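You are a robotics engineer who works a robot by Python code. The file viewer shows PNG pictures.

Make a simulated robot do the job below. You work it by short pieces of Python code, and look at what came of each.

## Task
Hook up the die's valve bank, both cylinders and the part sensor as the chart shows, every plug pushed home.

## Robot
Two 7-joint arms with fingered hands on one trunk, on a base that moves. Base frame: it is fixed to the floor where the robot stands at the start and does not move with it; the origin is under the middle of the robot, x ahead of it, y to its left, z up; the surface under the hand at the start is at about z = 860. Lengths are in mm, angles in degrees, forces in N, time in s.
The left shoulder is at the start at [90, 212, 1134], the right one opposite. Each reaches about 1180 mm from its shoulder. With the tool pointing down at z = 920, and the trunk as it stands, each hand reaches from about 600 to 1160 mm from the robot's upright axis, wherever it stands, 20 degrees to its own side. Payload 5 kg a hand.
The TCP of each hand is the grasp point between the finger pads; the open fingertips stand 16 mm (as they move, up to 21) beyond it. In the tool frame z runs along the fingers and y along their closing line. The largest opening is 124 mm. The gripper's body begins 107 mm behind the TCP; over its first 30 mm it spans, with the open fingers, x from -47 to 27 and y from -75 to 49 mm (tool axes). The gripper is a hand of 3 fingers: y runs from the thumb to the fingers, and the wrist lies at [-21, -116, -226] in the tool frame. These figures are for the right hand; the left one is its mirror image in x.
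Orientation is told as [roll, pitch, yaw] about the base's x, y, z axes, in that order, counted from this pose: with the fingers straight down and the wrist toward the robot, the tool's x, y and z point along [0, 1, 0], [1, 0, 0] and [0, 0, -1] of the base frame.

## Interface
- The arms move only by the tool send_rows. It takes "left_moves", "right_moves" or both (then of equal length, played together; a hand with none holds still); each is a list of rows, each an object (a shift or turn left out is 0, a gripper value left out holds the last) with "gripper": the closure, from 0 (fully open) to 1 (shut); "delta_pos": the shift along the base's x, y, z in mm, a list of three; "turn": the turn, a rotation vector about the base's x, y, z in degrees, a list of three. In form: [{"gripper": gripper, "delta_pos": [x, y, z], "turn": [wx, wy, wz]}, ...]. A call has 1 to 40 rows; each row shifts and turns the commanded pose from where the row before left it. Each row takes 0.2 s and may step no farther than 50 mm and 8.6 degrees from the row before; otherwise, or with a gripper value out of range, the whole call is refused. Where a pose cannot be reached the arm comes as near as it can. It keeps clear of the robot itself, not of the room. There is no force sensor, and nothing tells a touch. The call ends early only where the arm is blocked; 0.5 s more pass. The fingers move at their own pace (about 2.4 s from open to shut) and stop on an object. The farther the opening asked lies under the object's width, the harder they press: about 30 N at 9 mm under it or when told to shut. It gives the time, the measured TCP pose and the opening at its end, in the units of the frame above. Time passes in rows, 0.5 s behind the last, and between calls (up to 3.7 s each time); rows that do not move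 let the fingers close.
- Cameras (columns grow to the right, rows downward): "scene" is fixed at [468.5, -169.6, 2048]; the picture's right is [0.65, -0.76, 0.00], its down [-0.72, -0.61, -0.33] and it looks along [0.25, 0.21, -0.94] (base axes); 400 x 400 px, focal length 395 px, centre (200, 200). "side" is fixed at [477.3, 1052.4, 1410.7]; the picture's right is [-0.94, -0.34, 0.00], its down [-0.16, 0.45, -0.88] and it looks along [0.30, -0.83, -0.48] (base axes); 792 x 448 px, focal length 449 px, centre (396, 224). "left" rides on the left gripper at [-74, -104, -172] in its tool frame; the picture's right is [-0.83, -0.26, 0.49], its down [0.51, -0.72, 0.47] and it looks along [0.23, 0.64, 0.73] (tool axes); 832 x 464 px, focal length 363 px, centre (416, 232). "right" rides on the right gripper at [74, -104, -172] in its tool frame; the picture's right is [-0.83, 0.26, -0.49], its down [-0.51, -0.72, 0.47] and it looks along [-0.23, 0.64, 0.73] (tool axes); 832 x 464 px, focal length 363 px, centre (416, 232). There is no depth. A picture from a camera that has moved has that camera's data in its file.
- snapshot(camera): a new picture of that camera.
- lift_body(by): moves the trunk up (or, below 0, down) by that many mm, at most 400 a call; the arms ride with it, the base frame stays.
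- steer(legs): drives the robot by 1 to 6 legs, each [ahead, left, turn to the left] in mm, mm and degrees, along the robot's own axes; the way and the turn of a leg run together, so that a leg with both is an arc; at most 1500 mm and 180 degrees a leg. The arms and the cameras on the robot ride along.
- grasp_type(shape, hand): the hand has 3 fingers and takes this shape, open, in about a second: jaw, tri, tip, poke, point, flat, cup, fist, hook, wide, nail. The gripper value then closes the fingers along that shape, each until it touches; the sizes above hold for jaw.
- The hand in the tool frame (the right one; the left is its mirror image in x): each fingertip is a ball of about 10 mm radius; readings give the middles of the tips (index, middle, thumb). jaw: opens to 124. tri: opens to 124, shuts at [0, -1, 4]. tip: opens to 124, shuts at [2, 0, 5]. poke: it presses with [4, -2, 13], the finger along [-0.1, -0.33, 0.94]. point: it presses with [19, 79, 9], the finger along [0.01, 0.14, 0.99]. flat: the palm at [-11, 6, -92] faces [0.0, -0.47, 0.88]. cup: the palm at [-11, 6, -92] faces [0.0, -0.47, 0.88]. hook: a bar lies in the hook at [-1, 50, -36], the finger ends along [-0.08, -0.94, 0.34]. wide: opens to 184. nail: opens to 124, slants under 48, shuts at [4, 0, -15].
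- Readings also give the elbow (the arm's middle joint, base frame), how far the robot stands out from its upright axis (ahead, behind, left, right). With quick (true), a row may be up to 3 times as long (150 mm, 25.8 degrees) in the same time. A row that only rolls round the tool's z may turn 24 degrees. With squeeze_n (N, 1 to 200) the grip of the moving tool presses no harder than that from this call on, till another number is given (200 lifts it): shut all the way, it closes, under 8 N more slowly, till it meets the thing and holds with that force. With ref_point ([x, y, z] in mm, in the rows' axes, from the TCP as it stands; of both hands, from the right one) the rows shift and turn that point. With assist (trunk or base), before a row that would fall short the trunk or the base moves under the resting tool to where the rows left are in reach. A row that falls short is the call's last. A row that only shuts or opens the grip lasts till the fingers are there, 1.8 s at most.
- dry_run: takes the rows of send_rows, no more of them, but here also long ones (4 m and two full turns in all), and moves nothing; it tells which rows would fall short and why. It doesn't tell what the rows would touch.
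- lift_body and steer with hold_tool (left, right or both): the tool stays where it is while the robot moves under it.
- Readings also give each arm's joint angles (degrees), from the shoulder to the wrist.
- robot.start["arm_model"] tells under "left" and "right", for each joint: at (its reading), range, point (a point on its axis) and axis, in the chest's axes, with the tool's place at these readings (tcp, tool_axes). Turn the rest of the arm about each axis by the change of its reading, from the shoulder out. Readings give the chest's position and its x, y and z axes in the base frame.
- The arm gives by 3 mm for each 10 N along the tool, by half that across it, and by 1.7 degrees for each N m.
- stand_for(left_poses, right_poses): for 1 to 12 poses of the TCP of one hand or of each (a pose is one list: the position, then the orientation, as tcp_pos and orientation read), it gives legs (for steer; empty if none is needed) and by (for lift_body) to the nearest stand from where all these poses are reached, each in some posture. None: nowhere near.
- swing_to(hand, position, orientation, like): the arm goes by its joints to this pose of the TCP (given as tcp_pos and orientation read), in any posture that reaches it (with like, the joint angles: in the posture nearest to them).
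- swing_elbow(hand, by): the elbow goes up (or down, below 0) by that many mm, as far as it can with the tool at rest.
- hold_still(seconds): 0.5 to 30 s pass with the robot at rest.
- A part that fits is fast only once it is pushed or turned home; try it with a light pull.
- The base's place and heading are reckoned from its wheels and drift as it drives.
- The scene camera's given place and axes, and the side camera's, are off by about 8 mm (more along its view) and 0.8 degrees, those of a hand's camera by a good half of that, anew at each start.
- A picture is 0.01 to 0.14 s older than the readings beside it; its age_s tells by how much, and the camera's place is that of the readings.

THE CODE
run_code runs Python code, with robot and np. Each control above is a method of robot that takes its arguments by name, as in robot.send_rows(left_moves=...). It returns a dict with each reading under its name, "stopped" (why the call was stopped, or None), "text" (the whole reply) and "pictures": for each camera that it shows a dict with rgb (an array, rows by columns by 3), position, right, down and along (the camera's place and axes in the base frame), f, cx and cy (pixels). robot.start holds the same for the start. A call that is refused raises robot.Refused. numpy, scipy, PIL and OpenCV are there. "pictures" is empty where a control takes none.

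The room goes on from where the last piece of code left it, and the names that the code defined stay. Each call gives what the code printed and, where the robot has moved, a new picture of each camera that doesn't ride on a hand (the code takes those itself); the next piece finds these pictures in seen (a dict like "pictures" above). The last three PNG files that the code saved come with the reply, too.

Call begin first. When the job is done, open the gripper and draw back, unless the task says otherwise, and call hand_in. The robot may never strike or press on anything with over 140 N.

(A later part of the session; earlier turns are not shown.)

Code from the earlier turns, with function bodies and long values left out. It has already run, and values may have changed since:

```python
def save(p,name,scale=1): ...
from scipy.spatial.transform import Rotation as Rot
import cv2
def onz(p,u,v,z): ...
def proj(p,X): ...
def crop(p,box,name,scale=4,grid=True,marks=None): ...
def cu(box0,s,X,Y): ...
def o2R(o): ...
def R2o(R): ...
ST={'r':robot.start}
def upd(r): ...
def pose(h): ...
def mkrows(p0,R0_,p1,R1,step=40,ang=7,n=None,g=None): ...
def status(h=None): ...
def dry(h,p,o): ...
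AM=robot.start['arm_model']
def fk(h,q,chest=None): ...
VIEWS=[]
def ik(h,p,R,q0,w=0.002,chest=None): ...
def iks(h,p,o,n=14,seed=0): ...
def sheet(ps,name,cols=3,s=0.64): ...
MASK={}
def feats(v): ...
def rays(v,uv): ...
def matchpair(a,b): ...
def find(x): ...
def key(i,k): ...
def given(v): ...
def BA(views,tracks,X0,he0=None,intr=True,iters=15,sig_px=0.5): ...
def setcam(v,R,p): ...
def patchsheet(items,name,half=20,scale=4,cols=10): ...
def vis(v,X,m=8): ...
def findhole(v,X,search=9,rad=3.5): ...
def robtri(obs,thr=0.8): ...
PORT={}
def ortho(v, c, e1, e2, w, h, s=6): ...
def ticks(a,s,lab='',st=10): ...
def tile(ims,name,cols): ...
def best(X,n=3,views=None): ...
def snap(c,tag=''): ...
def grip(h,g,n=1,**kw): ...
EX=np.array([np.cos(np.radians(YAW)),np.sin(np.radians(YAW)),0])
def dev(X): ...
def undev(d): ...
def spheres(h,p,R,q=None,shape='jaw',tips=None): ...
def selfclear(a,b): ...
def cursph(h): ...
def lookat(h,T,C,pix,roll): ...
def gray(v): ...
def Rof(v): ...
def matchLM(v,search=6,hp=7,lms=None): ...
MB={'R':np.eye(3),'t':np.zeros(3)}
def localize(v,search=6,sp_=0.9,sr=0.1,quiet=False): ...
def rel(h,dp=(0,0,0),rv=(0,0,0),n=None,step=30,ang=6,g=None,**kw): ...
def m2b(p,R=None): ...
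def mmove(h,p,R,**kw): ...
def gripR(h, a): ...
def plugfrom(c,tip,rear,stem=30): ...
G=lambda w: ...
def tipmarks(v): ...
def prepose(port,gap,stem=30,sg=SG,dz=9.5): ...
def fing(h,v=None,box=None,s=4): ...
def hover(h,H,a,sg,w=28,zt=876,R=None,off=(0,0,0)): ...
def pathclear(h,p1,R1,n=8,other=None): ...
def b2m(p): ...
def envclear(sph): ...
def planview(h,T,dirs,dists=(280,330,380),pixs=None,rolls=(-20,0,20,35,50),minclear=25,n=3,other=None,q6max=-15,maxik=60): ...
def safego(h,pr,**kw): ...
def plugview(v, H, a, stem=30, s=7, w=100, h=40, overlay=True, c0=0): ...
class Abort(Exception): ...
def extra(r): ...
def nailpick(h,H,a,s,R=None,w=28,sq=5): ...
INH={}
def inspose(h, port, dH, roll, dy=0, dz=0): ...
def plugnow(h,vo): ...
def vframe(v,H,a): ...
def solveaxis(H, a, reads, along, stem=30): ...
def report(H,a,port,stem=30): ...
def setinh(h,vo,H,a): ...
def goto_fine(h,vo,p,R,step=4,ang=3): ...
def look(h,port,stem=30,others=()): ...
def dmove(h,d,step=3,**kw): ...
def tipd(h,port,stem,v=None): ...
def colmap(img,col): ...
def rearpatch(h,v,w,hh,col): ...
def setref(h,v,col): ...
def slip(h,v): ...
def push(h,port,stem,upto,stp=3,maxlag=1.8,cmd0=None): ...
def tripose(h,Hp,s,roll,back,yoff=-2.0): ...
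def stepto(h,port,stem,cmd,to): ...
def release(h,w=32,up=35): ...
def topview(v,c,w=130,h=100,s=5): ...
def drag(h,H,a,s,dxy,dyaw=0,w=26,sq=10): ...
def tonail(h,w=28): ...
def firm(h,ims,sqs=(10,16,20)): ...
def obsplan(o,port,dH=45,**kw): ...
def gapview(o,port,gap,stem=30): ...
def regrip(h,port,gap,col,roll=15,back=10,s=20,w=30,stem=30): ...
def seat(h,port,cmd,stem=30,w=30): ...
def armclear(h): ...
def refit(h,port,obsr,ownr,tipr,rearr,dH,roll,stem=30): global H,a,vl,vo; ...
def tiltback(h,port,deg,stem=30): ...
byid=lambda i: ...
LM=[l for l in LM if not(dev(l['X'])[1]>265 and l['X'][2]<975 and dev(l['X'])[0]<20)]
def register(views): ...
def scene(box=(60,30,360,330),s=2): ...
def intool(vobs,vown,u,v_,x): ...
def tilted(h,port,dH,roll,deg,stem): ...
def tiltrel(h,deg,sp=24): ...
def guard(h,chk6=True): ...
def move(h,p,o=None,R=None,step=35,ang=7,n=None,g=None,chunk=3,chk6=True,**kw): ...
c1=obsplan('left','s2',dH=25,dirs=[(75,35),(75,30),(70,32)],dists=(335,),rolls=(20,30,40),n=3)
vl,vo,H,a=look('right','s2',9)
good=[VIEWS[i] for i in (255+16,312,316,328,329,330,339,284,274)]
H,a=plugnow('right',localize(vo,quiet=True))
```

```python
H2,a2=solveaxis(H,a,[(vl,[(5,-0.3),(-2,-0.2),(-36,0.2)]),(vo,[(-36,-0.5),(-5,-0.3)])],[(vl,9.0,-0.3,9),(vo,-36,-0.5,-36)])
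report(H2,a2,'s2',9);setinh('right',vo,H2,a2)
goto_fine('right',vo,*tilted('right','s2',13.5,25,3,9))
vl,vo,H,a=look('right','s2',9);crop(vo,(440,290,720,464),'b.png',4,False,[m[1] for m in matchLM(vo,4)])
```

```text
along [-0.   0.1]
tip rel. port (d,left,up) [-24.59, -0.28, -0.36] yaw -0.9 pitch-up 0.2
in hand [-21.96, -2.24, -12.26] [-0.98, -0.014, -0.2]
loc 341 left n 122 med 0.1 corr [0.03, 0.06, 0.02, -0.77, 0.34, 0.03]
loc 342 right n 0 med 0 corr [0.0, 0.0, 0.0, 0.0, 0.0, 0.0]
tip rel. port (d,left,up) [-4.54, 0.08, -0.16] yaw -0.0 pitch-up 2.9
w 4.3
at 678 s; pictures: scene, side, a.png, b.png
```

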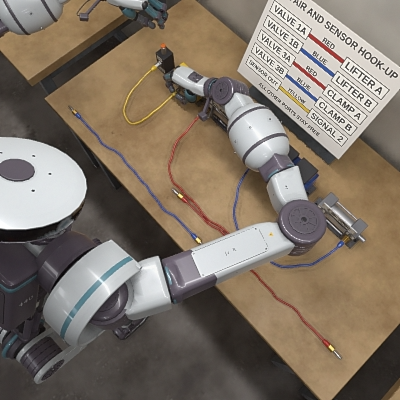

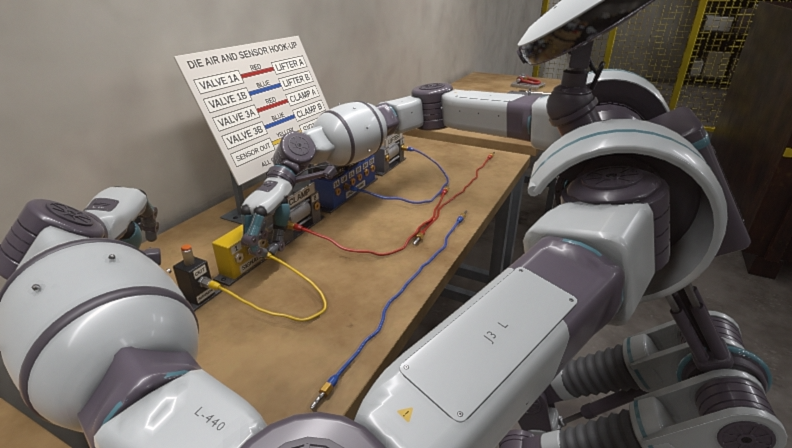

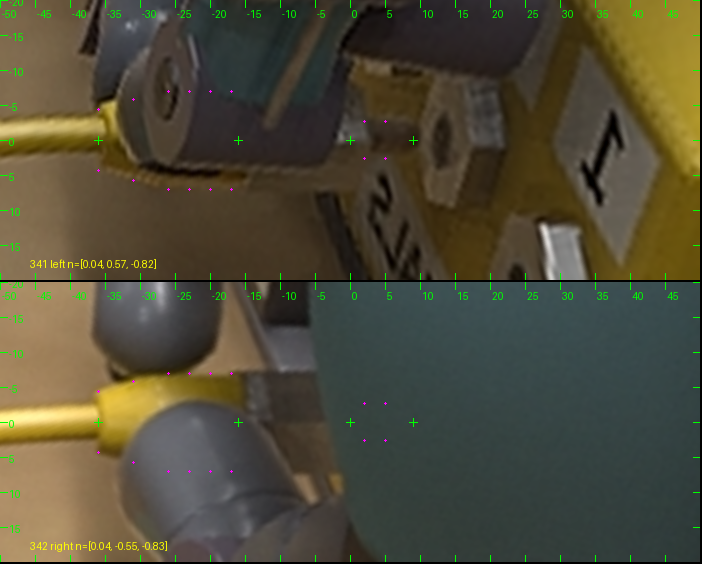

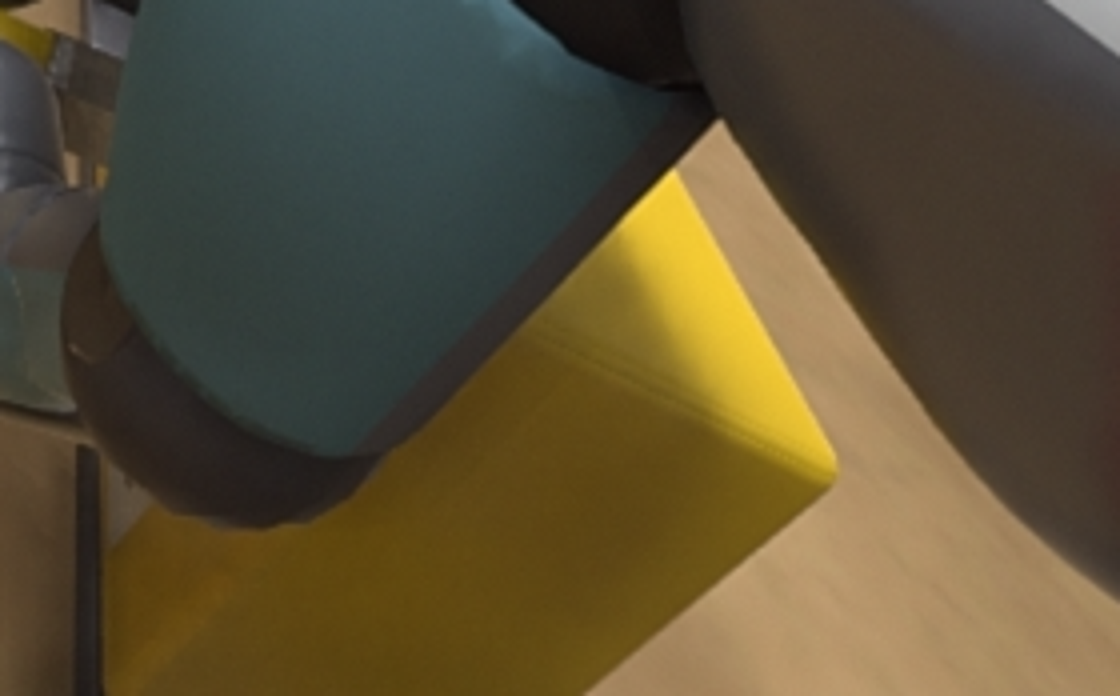

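```python
def addtemp(v,items):
    for u,w,z in items:
        X=onz(v,u,w,z);n=v['position']-X;n/=np.linalg.norm(n)
        LM.append(dict(X=X,n=n,obs=[(v,np.array([u,w]))],temp=True))
g=gray(vo);mk=MASK['right'].copy();mk[:,440:]=0;mk[:95]=0;mk[170:330,150:]=0;mk[300:,370:]=0
pts=cv2.goodFeaturesToTrack(g,25,0.02,8,mask=mk,blockSize=7)[:,0]
it=[(u,w,863) for u,w in pts]+[(648,408,943),(646,409,943),(650,410,943),(459,404,863.5)]
addtemp(vo,it);crop(vo,(0,60,720,464),'b.png',2,False,[i[:2] for i in it])
setref('right',vo,'yellow')
dmove('right',[2.5,0.25,-0.2]);t,v=tipd('right','s2',9);print(t,len(matchLM(v,3)))
cmd=push('right','s2',9,5,stp=1.5,maxlag=2.5)
vl,vo,H,a=look('right','s2',9)
```

```text
[-2.5  0.8 -0.3] 18
cmd -1.0 hand [-0.6, 0.5, -0.6] slip [0.0, 0.0] plug -0.6 w 4.3
cmd 0.5 hand [0.3, 0.7, -0.7] slip [-0.1, 0.0] plug 0.2 w 4.3
cmd 2.0 hand [1.8, 0.8, -0.8] slip [-0.2, 0.0] plug 1.5 w 4.3
cmd 3.5 hand [2.2, 0.6, -0.8] slip [-0.2, 0.0] plug 1.9 w 4.3
cmd 5.0 hand [3.0, 1.1, -0.9] slip [-0.4, 0.0] plug 2.6 w 4.3
cmd 5.0 hand [3.0, 1.1, -0.9] slip [-0.4, -0.1] plug 2.6 w 4.3
loc 351 left n 126 med 0.1 corr [0.07, 0.07, 0.06, -0.09, -0.35, -0.41]
loc 352 right n 16 med 0.13 corr [0.05, 0.1, 0.0, -0.36, 0.21, -0.66]
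tip rel. port (d,left,up) [3.01, 1.05, -0.84] yaw -0.1 pitch-up 2.9
w 4.3
at 681 s; pictures: scene, side, b.png, a.png
```

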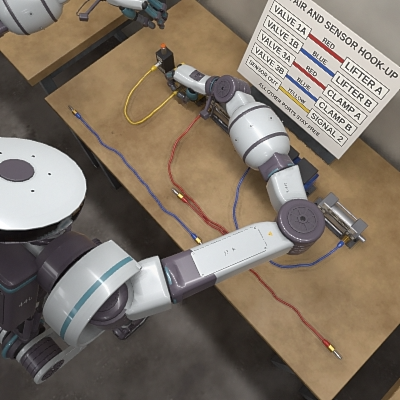

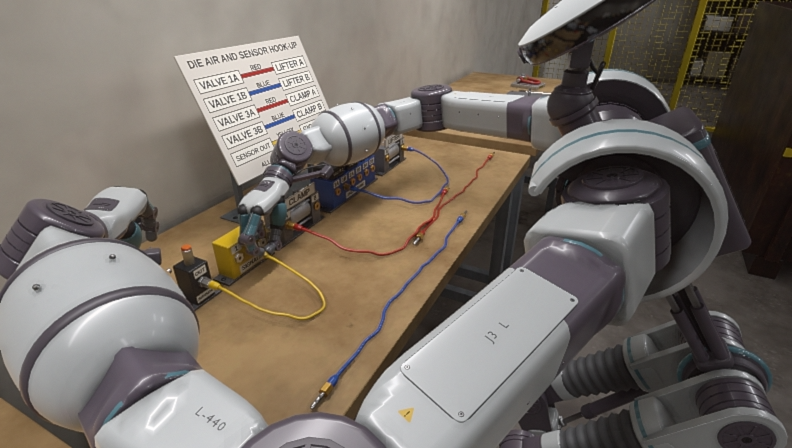

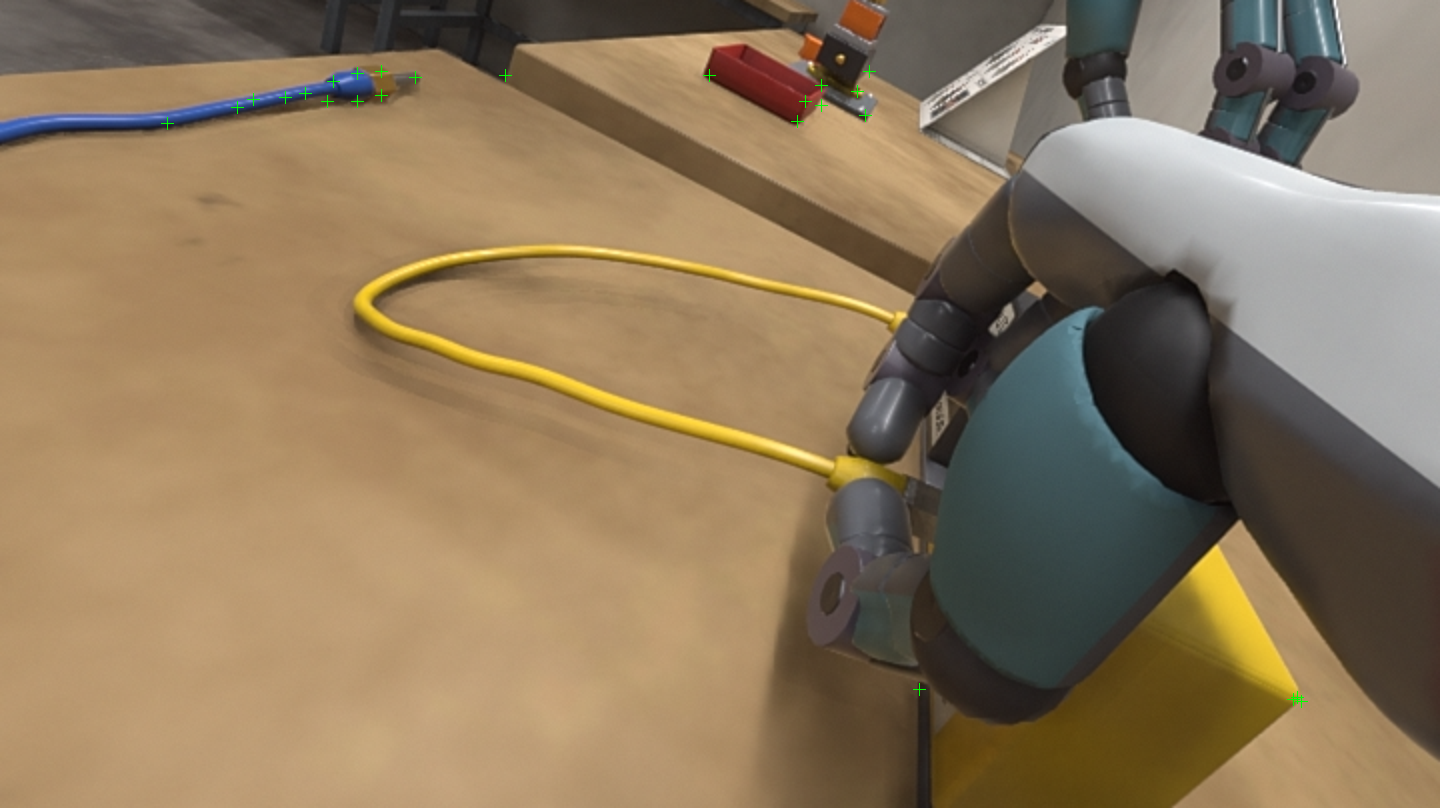

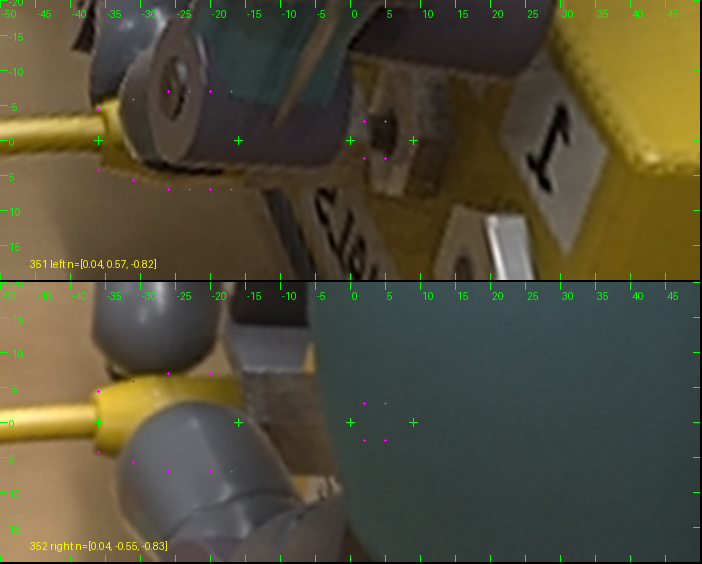

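```python
grip('right',1,2,squeeze_n=28)
dmove('right',[0,0,1.3]);tiltrel('right',5);t,v=tipd('right','s2',9);print(t,slip('right',v),ST['r']['right_gripper_width'])
cmd=push('right','s2',9,15,stp=1.0,maxlag=7.5,cmd0=cmd)
vl,vo,H,a=look('right','s2',9)
```

```text
[ 3.7  0.9 -1.5] [-0.4  0.9] 3.5
cmd 6.0 hand [3.7, 1.1, -1.5] slip [-0.4, 0.8] plug 3.3 w 3.5
cmd 7.0 hand [3.9, 1.0, -1.3] slip [-0.6, 0.8] plug 3.3 w 3.5
cmd 8.0 hand [4.0, 1.1, -1.2] slip [-0.6, 0.8] plug 3.4 w 3.3
cmd 9.0 hand [4.9, 1.3, -0.9] slip [-0.9, 0.8] plug 4.0 w 3.3
cmd 10.0 hand [5.2, 1.6, -1.3] slip [-1.0, 0.9] plug 4.2 w 3.3
cmd 11.0 hand [7.4, 1.4, -0.9] slip [-1.2, 0.8] plug 6.1 w 3.3
cmd 12.0 hand [8.0, 1.3, -0.8] slip [-1.1, 0.9] plug 6.9 w 3.3
cmd 13.0 hand [8.8, 1.3, -0.9] slip [-1.1, 0.9] plug 7.6 w 3.3
cmd 14.0 hand [8.9, 1.3, -0.8] slip [-1.1, 0.9] plug 7.8 w 3.3
cmd 15.0 hand [9.2, 1.6, -0.6] slip [-1.1, 0.6] plug 8.0 w 3.3
loc 366 left n 126 med 0.12 corr [0.01, -0.01, 0.1, -0.28, 0.2, -0.41]
loc 367 right n 17 med 0.22 corr [-0.03, 0.1, 0.02, -0.55, 0.4, -1.22]
tip rel. port (d,left,up) [9.15, 1.59, -0.56] yaw 0.2 pitch-up 2.9
w 3.3
at 687 s; pictures: scene, side, a.png
```

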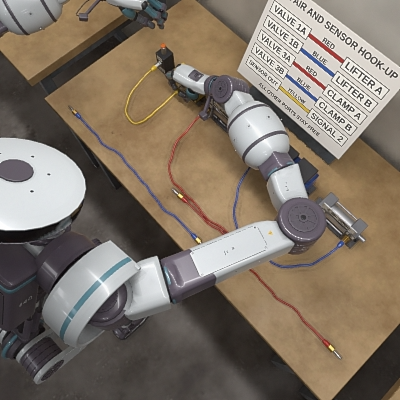

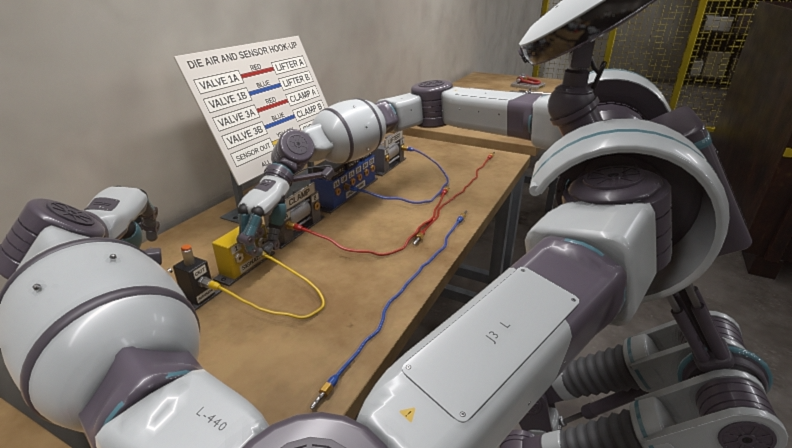

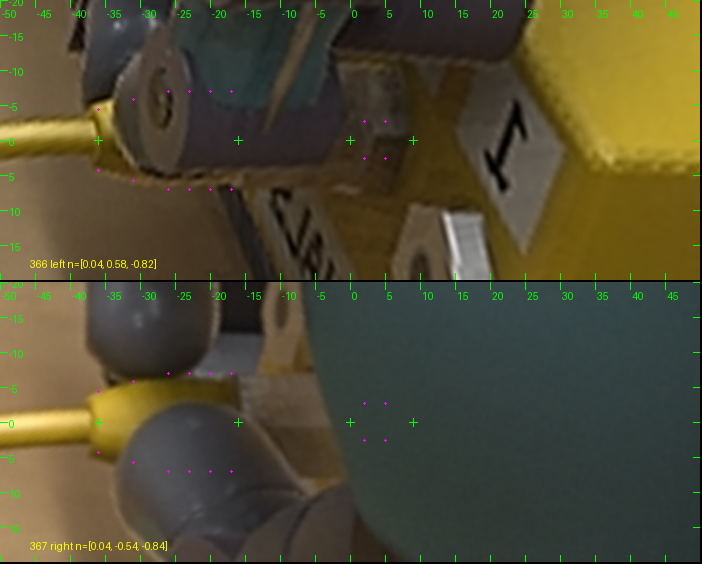

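```python
dmove('right',[-6,0,0]);grip('right',G(30),2);dmove('right',[-6,0,0]);Rr=pose('right')[1];rel('right',-Rr[:,2]*42-EX*12,n=4);guard('right')
g0=gapview('left','s2',0,9)
ims=regrip('right','s2',0.3,'yellow',stem=9);tile([g0]+ims,'a.png',2)
cmd=push('right','s2',9,15.5,stp=2,maxlag=8);status('right')
```

```text
loc 368 left n 140 med 0.12 corr [-0.02, 0.02, 0.07, -0.35, 0.03, 0.62]
loc 372 right n 6 med 0.46 corr [0.06, 0.04, 0.08, -0.18, 0.17, -0.43]
tip rel. port (d,left,up) [7.93, 0.22, -0.21] yaw 0.1 pitch-up 0.2
loc 373 right n 10 med 0.28 corr [0.05, 0.04, 0.1, -0.26, 0.07, -0.18]
tip rel. port (d,left,up) [7.86, -0.08, -0.09] yaw 0.1 pitch-up 0.1
12.4 [[12.0, 9.7, 5.0], [-12.1, 14.9, 4.7], [-0.7, -19.4, 2.5]]
cmd 9.9 hand [8.4, 0.4, 0.9] slip [-0.8, -0.4] plug 7.6 w 9.4
cmd 11.9 hand [8.7, 1.1, 1.0] slip [-0.9, -0.9] plug 7.8 w 8.8
cmd 13.9 hand [9.3, 1.5, 0.5] slip [-1.1, -0.9] plug 8.2 w 8.8
cmd 15.5 hand [9.5, 1.4, 0.8] slip [-1.5, -1.0] plug 8.0 w 8.8
right [1006.6, 412.6, 914.0] [-10.1, -14.9, 83.0] w 8.8 q [140.2, 28.8, -114.7, 105.8, 102.1, -17.8, -14.6] elbow [805.0, -139.6, 1244.1]
t 705.7 base [295.3, 272.8, -0.1] chest [367.8, 271.9, 1144.9]
at 706 s; pictures: scene, side, a.png
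```

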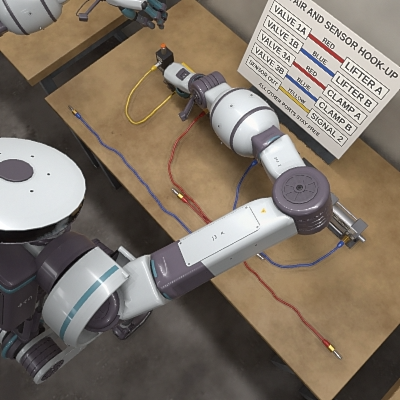

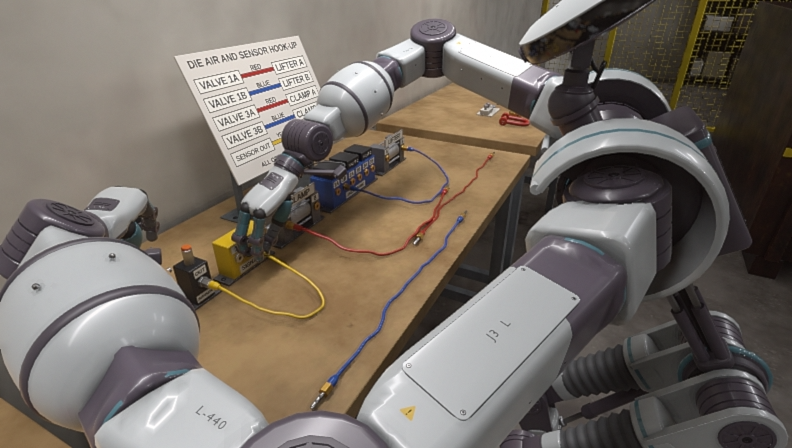

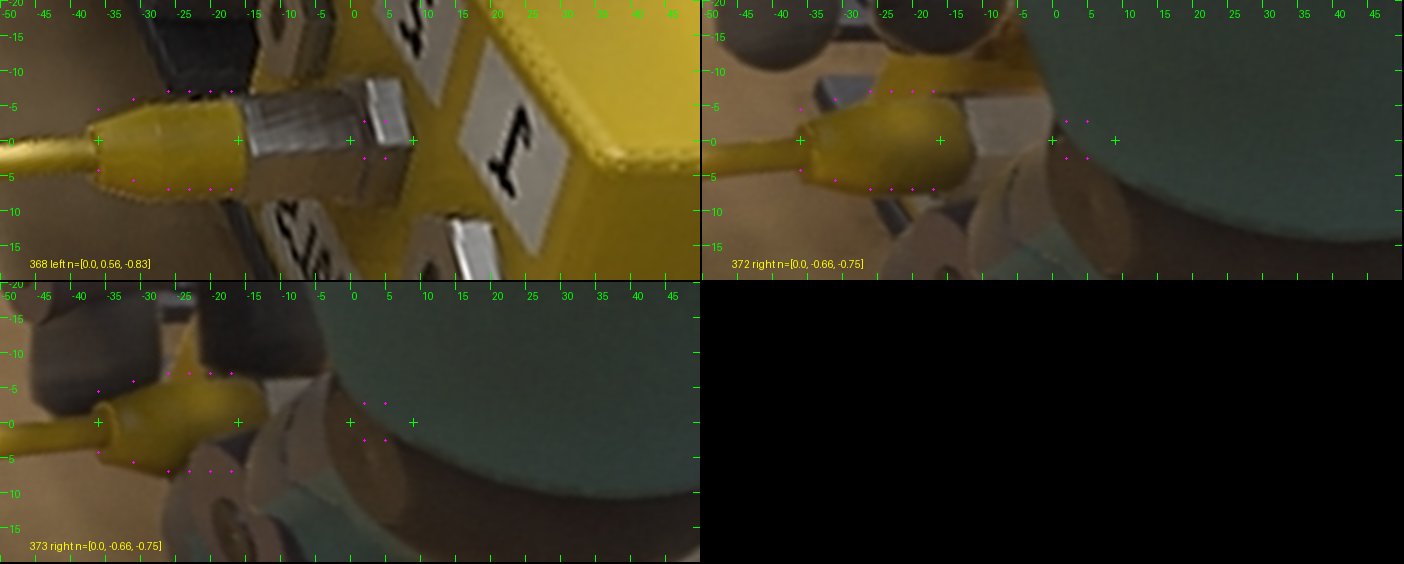

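```python
for to in (9,6.5,15,9.0): cmd=stepto('right','s2',9,cmd,to)
release('right',30,38);rel('right',[-15,-10,35],rv=Rot.from_rotvec(-EX*np.radians(12)).as_rotvec(degrees=True),n=3);status('right')
v=localize(snap('left'));tile([plugview(v,PORT['s2'],EX,9,s=10,w=70,h=30,c0=-12)[0],plugview(v,PORT['out'],EX,9,s=10,w=70,h=30,c0=-12)[0]],'a.png',1)
```

```text
cmd 9.0 hand [8.6, 0.9, 0.8] slip [-0.6, -0.9] plug 7.9 w 8.9
cmd 6.5 hand [7.9, 0.5, 0.4] slip [0.6, 0.4] plug 8.5 w 8.0
cmd 15.0 hand [8.3, 1.4, 0.8] slip [-0.1, -0.4] plug 8.2 w 8.6
cmd 9.0 hand [7.7, 1.2, 0.6] slip [0.8, -0.4] plug 8.4 w 8.4
right [979.2, 393.6, 984.9] [-10.1, -3.0, 82.9] w 31.2 q [150.7, 26.9, -113.9, 107.7, 107.6, -32.2, -11.5] elbow [786.4, -124.3, 1318.5]
t 714.6 base [295.3, 272.8, -0.1] chest [369.7, 272.4, 1143.9]
loc 383 left n 154 med 0.11 corr [-0.07, 0.04, 0.04, -0.23, 0.44, -0.2]
at 715 s; pictures: scene, side, a.png
```

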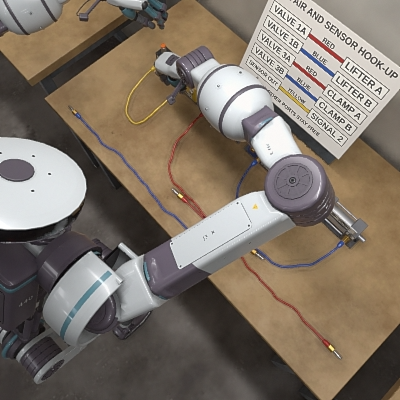

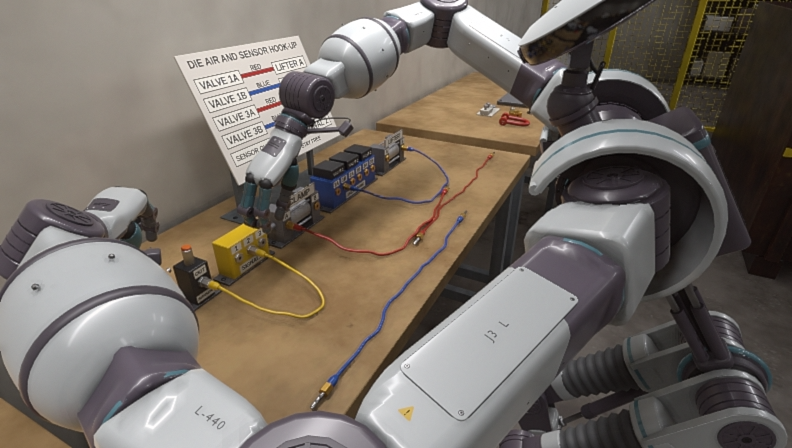

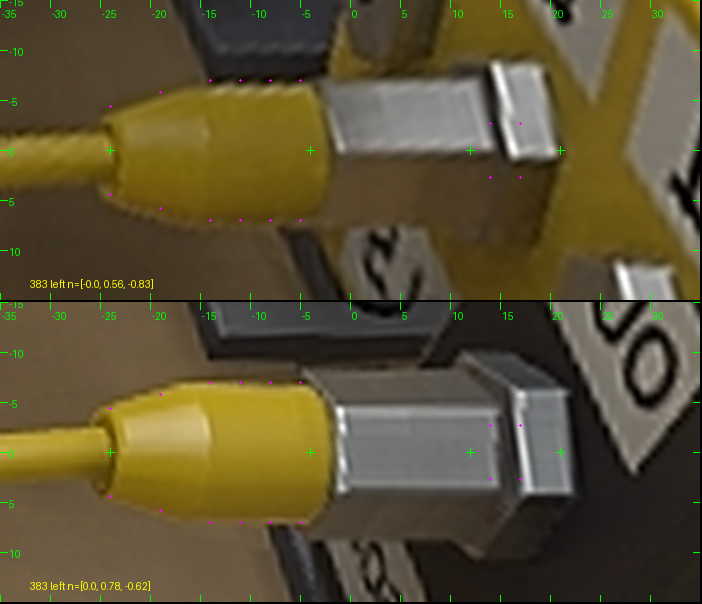

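```python
LM=[l for l in LM if not l.get('temp')]
move('right',[900,250,1060],[0,0,65]);move('right',[850,-30,1060],[0,0,40]);grip('right',G(20),1)
move('left',[980,620,1060],[0,-10,-55]);move('left',[880,520,1060],[0,0,-30]);status()
def drive(leg):
    r=upd(robot.steer(legs=[leg]));print(extra(r));status()
    vs=[snap('left'),snap('right')]
    for v in vs: localize(v,search=14,sp_=8,sr=0.6)
    register(vs);return vs
vs=drive([-155,-270,0]);sheet(vs,'a.png',2,0.9)
```

```text
left [880.6, 520.3, 1058.8] [0.2, -0.2, -29.9] w 19.9 q [126.8, 75.5, -72.8, 131.5, 87.1, -71.7, 28.6] elbow [538.7, 939.9, 1164.1]
right [851.8, -29.1, 1060.0] [0.5, 0.2, 39.6] w 18.9 q [146.6, 84.1, -93.7, 129.9, 99.8, -66.9, 8.4] elbow [461.3, -411.8, 1175.2]
t 726.8 base [295.3, 272.7, -0.1] chest [367.4, 272.5, 1154.3]
[]
left [727.0, 251.6, 1058.5] [0.0, -0.1, -30.1] w 19.9 q [126.8, 75.5, -72.8, 131.4, 87.2, -71.7, 28.4] elbow [381.5, 667.7, 1163.2]
right [697.3, -298.7, 1058.8] [0.5, 0.4, 39.6] w 18.9 q [146.6, 84.1, -93.7, 129.9, 99.8, -66.9, 8.4] elbow [308.4, -684.7, 1175.9]
t 729.8 base [140.4, 3.0, -0.0] chest [212.0, 3.3, 1155.3]
loc 384 left n 238 med 0.1 corr [-0.01, 0.04, -0.05, 0.91, 0.45, 0.28]
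loc 385 right n 213 med 0.1 corr [-0.02, -0.05, 0.02, 1.02, 0.12, 0.07]
rot [-0.01, -0.0, -0.07] shift at hand [-0.3, -1.9, 0.1]
at 730 s; pictures: scene, side, a.png
```

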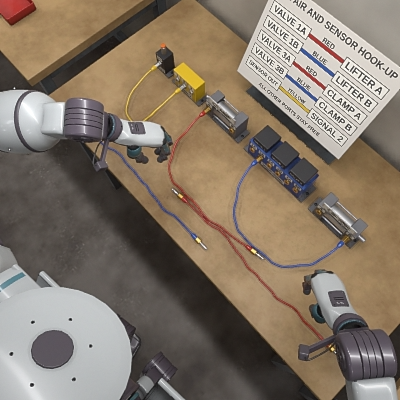

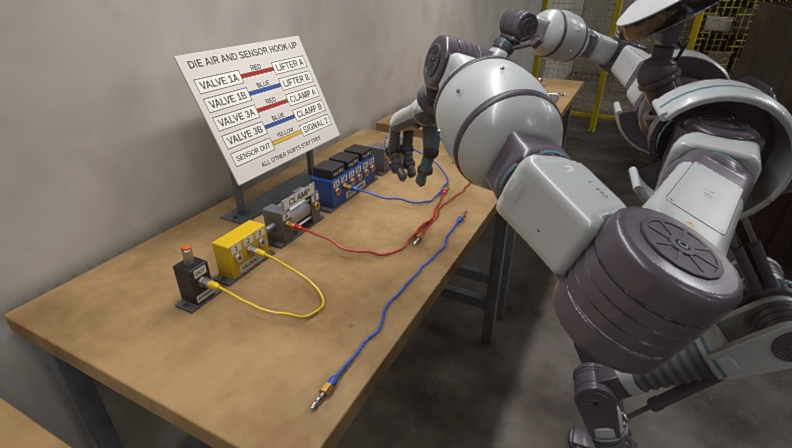

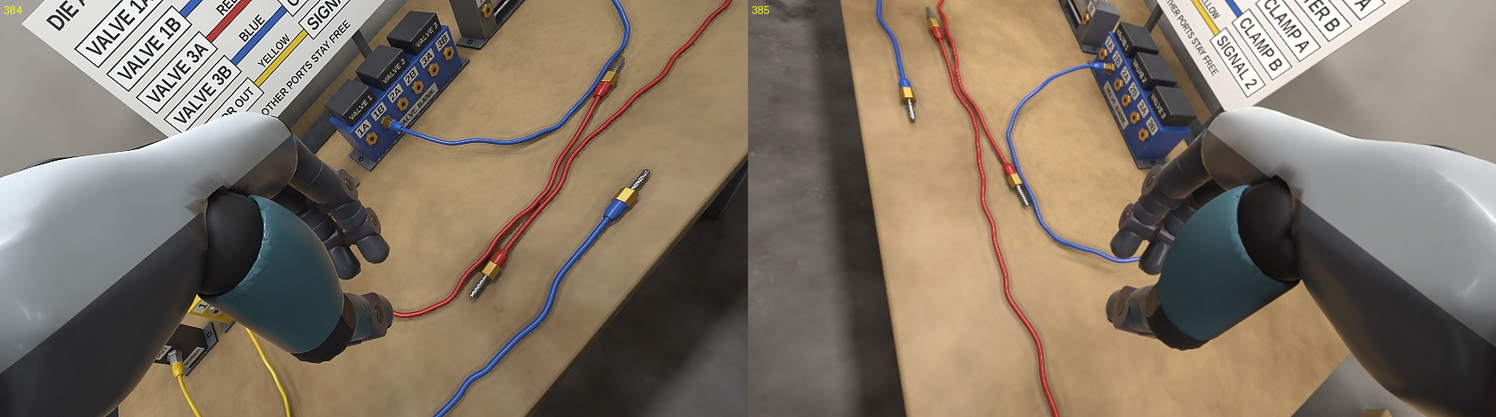

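```python
move('right',[740,-200,980],[0,0,5]);v=localize(snap('right'));status('right')
c=np.array([745,-130,865.]);tile([topview(v,c,240,160,4)],'a.png',1)
```

```text
loc 386 right n 114 med 0.14 corr [0.04, 0.01, 0.04, 0.23, 0.45, 0.08]
right [739.2, -199.7, 980.3] [-0.1, -0.1, 4.7] w 18.9 q [142.8, 66.5, -99.5, 137.5, 66.2, -75.6, 70.2] elbow [444.4, -636.5, 1199.1]
t 732.3 base [140.1, 2.6, -0.0] chest [214.3, 0.2, 1142.0]
at 732 s; pictures: scene, side, a.png
```

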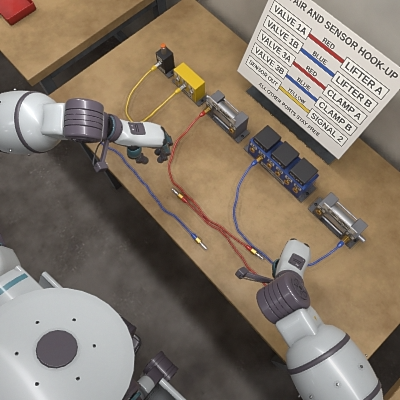

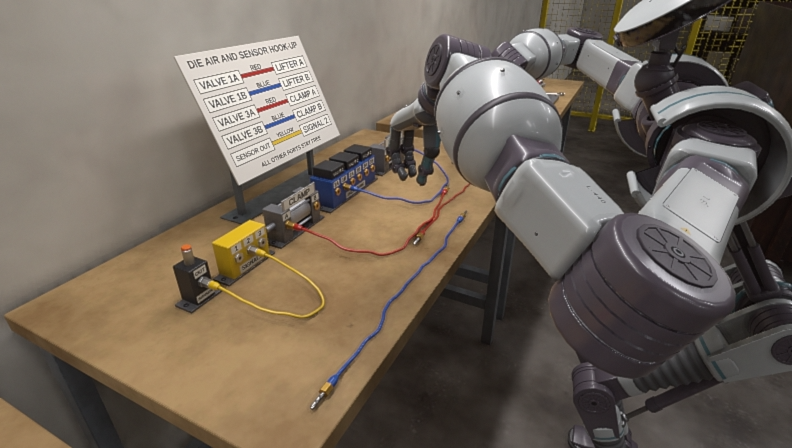

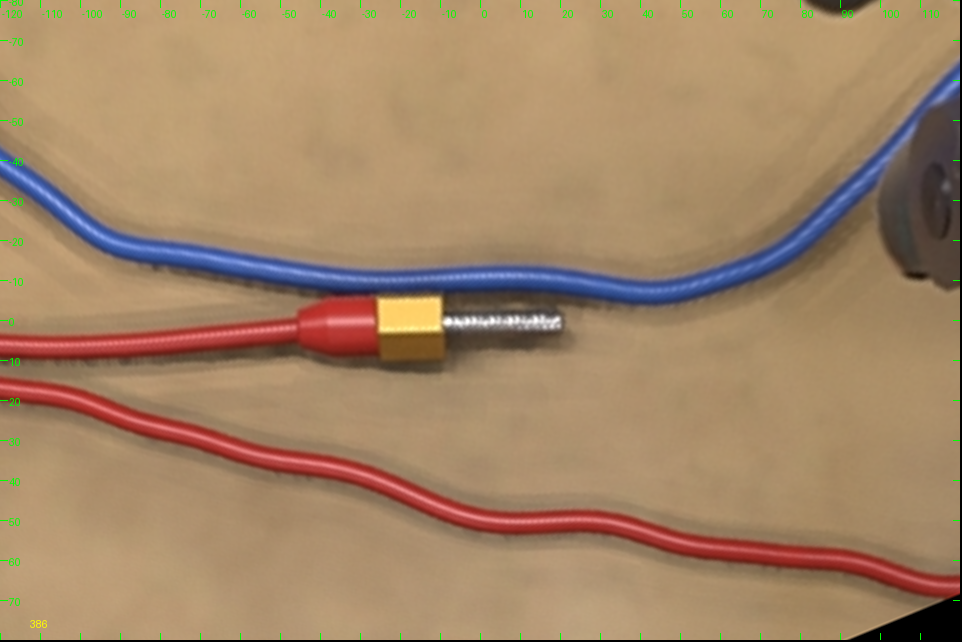

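```python
H,a=plugfrom(c,(20.5,0.5),(-45.5,1.5));H[2]=867
def chkik(h,p,R,q0=None,sh=(0,0,0)):
    cp=np.array(ST['r']['chest position']);cR=np.array(ST['r']['chest axes']).T
    p,R=m2b(p,R);q,e=ik(h,p,R,np.array(ST['r'][h+'_joint angles']) if q0 is None else np.array(q0,float),chest=(cp+np.array(sh),cR))
    print(h,np.round(p),q.round(),round(e,2),'elbow',fk(h,q,(cp+np.array(sh),cR))[2][3].round());return q
Rk=Rot.from_rotvec([0,np.radians(-8.5),0]).as_matrix()@gripR('right',a)
for sh in ((0,0,0),(-70,0,0)):
    chkik('right',[695,-108,880],Rk,sh=sh);chkik('right',[705,-104,855],gripR('right',a),sh=sh);chkik('right',[705,-104,915],gripR('right',a),sh=sh)
    chkik('right',*inspose('right','v3A',12,25),q0=[110,60,-70,100,130,-60,-65],sh=sh)
    chkik('left',*inspose('left','v1A',12,30),q0=[105,45,-73,92,136,-68,-62],sh=sh)
```

```text
len 66.0 H [ 744.  -120.5  865. ] dir -89.1
right [ 695. -106.  880.] [ 134.   49. -108.  142.   44.  -83.   98.] 6.38 elbow [ 565. -552. 1182.]
right [ 705. -102.  855.] [ 129.   51. -104.  141.   47.  -83.   95.] 0.0 elbow [ 559. -561. 1152.]
right [ 705. -102.  915.] [ 136.   51. -101.  142.   56.  -84.   93.] 0.0 elbow [ 551. -563. 1192.]
right [933. -55. 913.] [108.  49. -76.  97. 119. -40. -54.] 0.0 elbow [ 562. -549. 1048.]
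left [952.  93. 913.] [103.  44. -67.  82. 134. -61. -78.] 0.0 elbow [ 576.  524. 1014.]
right [ 695. -106.  880.] [ 129.   51. -103.  138.   40.  -81.   93.] 0.0 elbow [ 487. -563. 1155.]
right [ 705. -102.  855.] [ 130.   49. -104.  132.   49.  -77.   89.] 0.0 elbow [ 498. -552. 1156.]
right [ 705. -102.  915.] [ 135.   50. -101.  132.   57.  -79.   87.] 0.0 elbow [ 491. -554. 1191.]
right [933. -55. 913.] [109.  42. -74.  84. 122. -45. -61.] 0.0 elbow [ 529. -507. 1043.]
left [952.  93. 913.] [106.  36. -67.  66. 135. -67. -83.] 0.0 elbow [ 550.  470. 1021.]
at 732 s; pictures: none, as the robot has not moved
```

```python
vs=drive([-60,0,0])
upd(robot.grasp_type(shape='tip',hand='right'));r=grip('right',G(26),3);tp=np.array(r['right_fingertips']);print(tp)
idx=np.array([745+17,-130+22,859.5+19])
p=idx-Rk@tp[0];print('thumb centre',p+Rk@tp[2])
mmove('right',p+[0,0,45],Rk);v=localize(snap('right'));rel('right',MB['R'].T@(p+[0,0,10]-v['mtcp']),n=4)
v=localize(snap('right'));rel('right',MB['R'].T@(p-v['mtcp']),n=3);ims=[fing('right',box=(340,230,500,390),s=3)]
rel('right',[-42,0,0],n=9);ims.append(fing('right',box=(340,230,500,390),s=3))
rel('right',[-5,0,0],n=2,g=G(44));grip('right',G(44),1);rel('right',[0,0,70],n=3)
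move('right',[720,-190,980],[0,0,5]);v=localize(snap('right'))
tile(ims,'b.png',2);c=np.array([715,-125,867.]);tile([topview(v,c,200,150,4)],'a.png',1)
```

```text
[]
left [667.3, 249.9, 1058.7] [0.0, -0.1, -30.2] w 19.9 q [127.9, 75.2, -71.7, 131.2, 88.3, -72.8, 28.4] elbow [324.3, 666.5, 1152.6]
right [681.7, -200.5, 978.7] [-0.2, 0.0, 4.7] w 18.9 q [142.7, 66.6, -99.5, 137.5, 66.1, -75.5, 70.1] elbow [381.3, -633.5, 1197.3]
t 733.9 base [85.0, 0.2, -0.0] chest [155.9, 2.1, 1144.0]
loc 387 left n 245 med 0.09 corr [0.04, 0.02, 0.1, -0.56, -0.48, 0.72]
loc 388 right n 104 med 0.14 corr [0.01, -0.01, -0.04, -0.29, 0.82, 0.92]
rot [0.02, 0.01, -0.04] shift at hand [-0.6, -1.7, 0.9]
[[  1.3  22.1   4.9]
 [-13.   -3.4 -56.9]
 [  0.7 -23.9   4. ]]
thumb centre [ 716.4 -109.3  872.6]
loc 389 right n 114 med 0.27 corr [-0.0, 0.1, -0.02, 1.11, 0.24, -1.24]
loc 390 right n 88 med 0.35 corr [0.05, 0.08, -0.06, 0.8, -0.26, -0.94]
 t 741.9 tcp [ 739.  -110.3  880.4] read [739.7, -110.1, 880.7] w 27.0 [[1.3, 22.1, 4.9], [-13.0, -3.4, -56.9], [0.7, -23.9, 4.0]]
 t 744.2 tcp [ 697.1 -109.9  880.7] read [697.1, -108.1, 879.7] w 28.9 [[1.3, 22.1, 4.9], [-13.0, -3.4, -56.9], [0.1, -24.7, 2.5]]
loc 393 right n 116 med 0.14 corr [0.04, 0.05, -0.03, 0.1, 0.2, -0.79]
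at 748 s; pictures: scene, side, b.png, a.png
```

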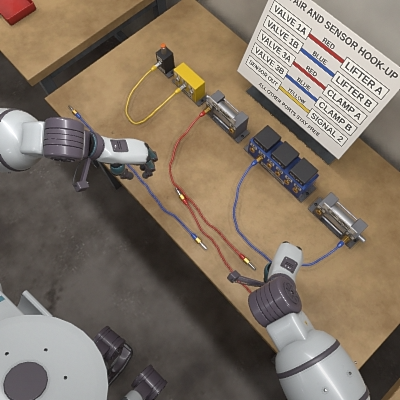

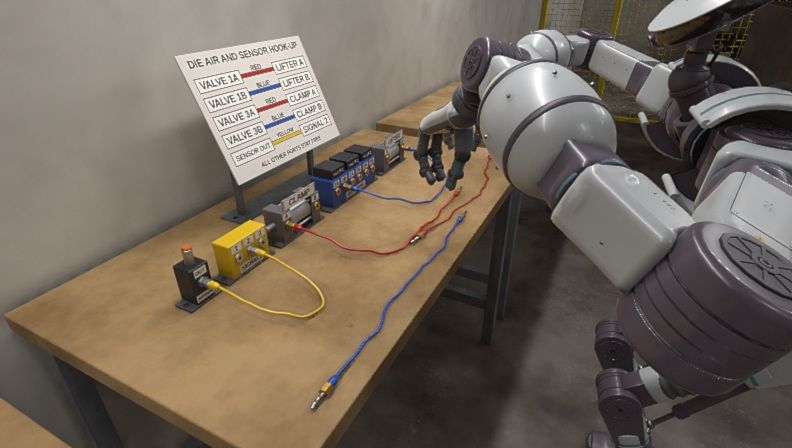

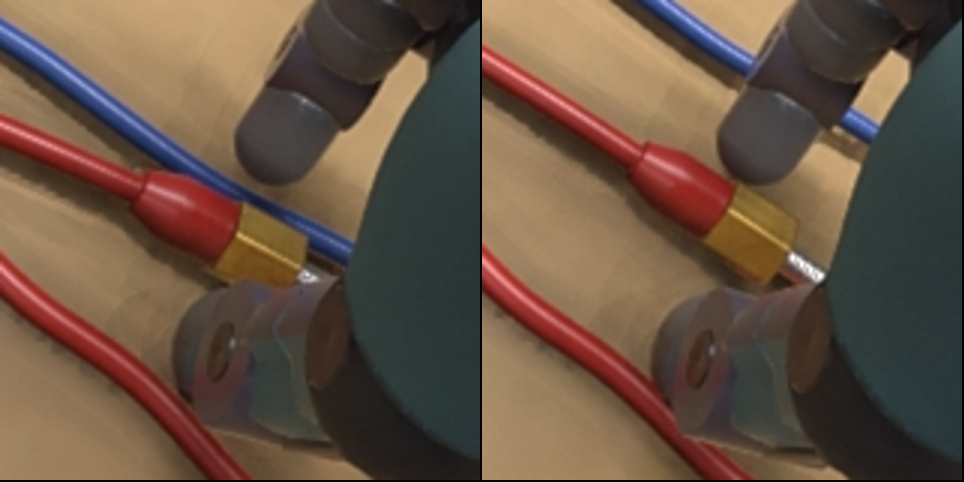

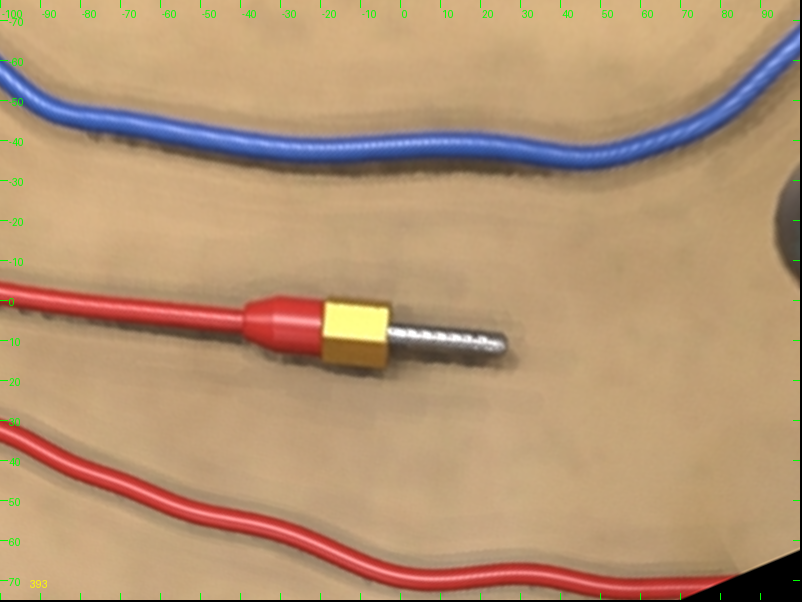

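```python
H,a=plugfrom(c,(26.5,10.8),(-39.3,5))
tonail('right');ims=nailpick('right',H,a,23);firm('right',ims);status('right')
```

```text
len 66.1 H [ 706.8 -121.6  867. ] dir -95.0
loc 394 right n 44 med 0.42 corr [0.09, -0.02, -0.04, 0.55, -0.15, -0.32]
hover [-0.7 -0.5 22.4] [ 0.1 -0.1  0.4] 28.7
last [-0.4  0.9 -5.1]
 t 757.5 tcp [ 708.5 -102.5  855.1] read [708.7, -100.2, 854.5] w 29.0 [[4.7, 24.2, -15.1], [-13.0, -3.4, -56.9], [2.7, -24.5, -16.4]]
 t 759.4 tcp [ 709.7 -102.   855.9] read [710.7, -100.3, 856.5] w 11.7 [[5.5, 14.6, -14.2], [-12.8, -3.8, -64.8], [2.9, -17.0, -16.7]]
 t 760.5 tcp [ 708.4 -101.8  867.3] read [709.1, -99.7, 867.4] w 10.5 [[6.4, 14.1, -14.8], [-13.4, -3.6, -68.1], [2.9, -17.0, -16.7]]
 t 765.7 tcp [ 708.6 -101.6  867.5] read [709.2, -99.6, 867.3] w 4.9 [[6.3, 13.0, -14.2], [-12.5, -2.9, -69.6], [1.9, -15.3, -16.2]]
right [709.2, -99.6, 867.3] [-0.2, 0.2, -4.6] w 4.9 q [131.3, 47.8, -103.9, 132.9, 50.7, -82.2, 95.0] elbow [517.4, -540.4, 1167.3]
t 765.7 base [84.9, 0.2, -0.0] chest [155.4, 2.0, 1142.5]
at 766 s; pictures: scene, side, a.png
```

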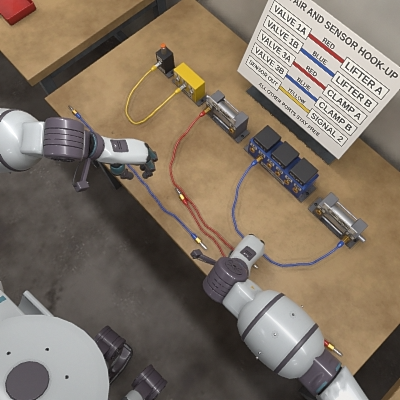

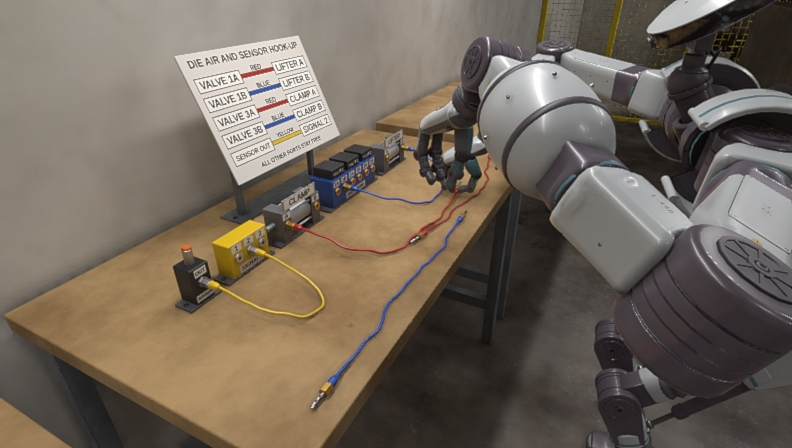

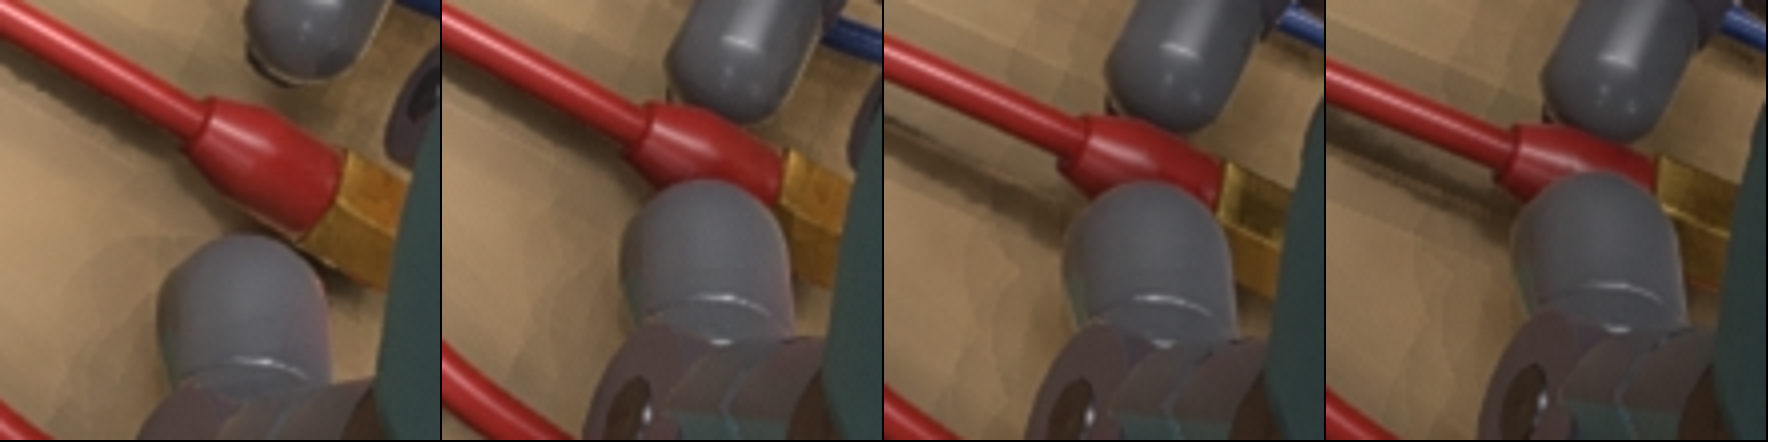

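```python
INH['right']=(np.array([-18.5,-2.3,-11.3]),np.array([-0.982,0,-0.19]))
rel('right',[10,5,45],n=6)
mmove('right',[790,-85,925],o2R([0,0,40]),step=9,ang=4.5);ims=[fing('right')]
mmove('right',undev([-115,-150,912]),o2R([0,0,78]),step=9,ang=4.5)
mmove('right',*inspose('right','v3A',52,25),step=8,ang=4);ims.append(fing('right'));tile(ims,'a.png',3);status()
c1=obsplan('left','v3A',dirs=[(65,35),(70,35),(70,30),(65,30)],dists=(330,360))
```

```text
t 770.8 tcp [790.9 -85.3 924.8] read [790.9, -82.5, 925.3] w 5.1 [[6.2, 12.3, -13.3], [-13.1, -2.9, -70.8], [2.3, -14.8, -15.9]]
  elbow raised right [ 556.7 -478.5 1044.9] -> [562.2, -481.7, 1112.5]
 t 778.0 tcp [894.6 -45.8 901.4] read [895.0, -43.5, 902.4] w 5.8 [[7.2, 11.7, -15.0], [-13.1, -2.9, -70.8], [3.4, -15.3, -16.4]]
left [666.8, 249.7, 1059.1] [0.0, -0.1, -30.2] w 19.9 q [125.2, 75.2, -70.1, 131.3, 87.5, -72.7, 28.3] elbow [329.5, 667.0, 1153.4]
right [895.0, -43.5, 902.4] [11.0, -25.2, 82.4] w 5.8 q [120.4, 38.9, -96.1, 76.1, 152.5, -55.2, -70.0] elbow [562.2, -481.7, 1112.5]
t 778.0 base [84.9, 0.2, -0.0] chest [153.2, 1.9, 1151.3]
0 (65, 35, 330, (600, 300), 30) [ 971.   46. 1044.] [ 20. -34. -89.] [106.  39. -58.  82. 121. -50. -65.] [50. 67.] path (50, 67, np.float64(0.0))
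1 (70, 35, 330, (600, 300), 30) [ 980.   42. 1044.] [ 20. -34. -94.] [108.  36. -59.  76. 127. -55. -72.] [49. 67.] path (49, 67, np.float64(0.0))
2 (65, 35, 330, (600, 300), 20) [ 978.   57. 1032.] [ 10. -36. -78.] [100.  37. -50.  81. 112. -52. -53.] [37. 77.] path (37, 77, np.float64(0.0))
3 (70, 35, 330, (600, 300), 20) [ 988.   52. 1032.] [ 10. -36. -83.] [104.  35. -55.  75. 121. -55. -61.] [37. 76.] path (37, 76, np.float64(0.0))
at 778 s; pictures: scene, side, a.png
```

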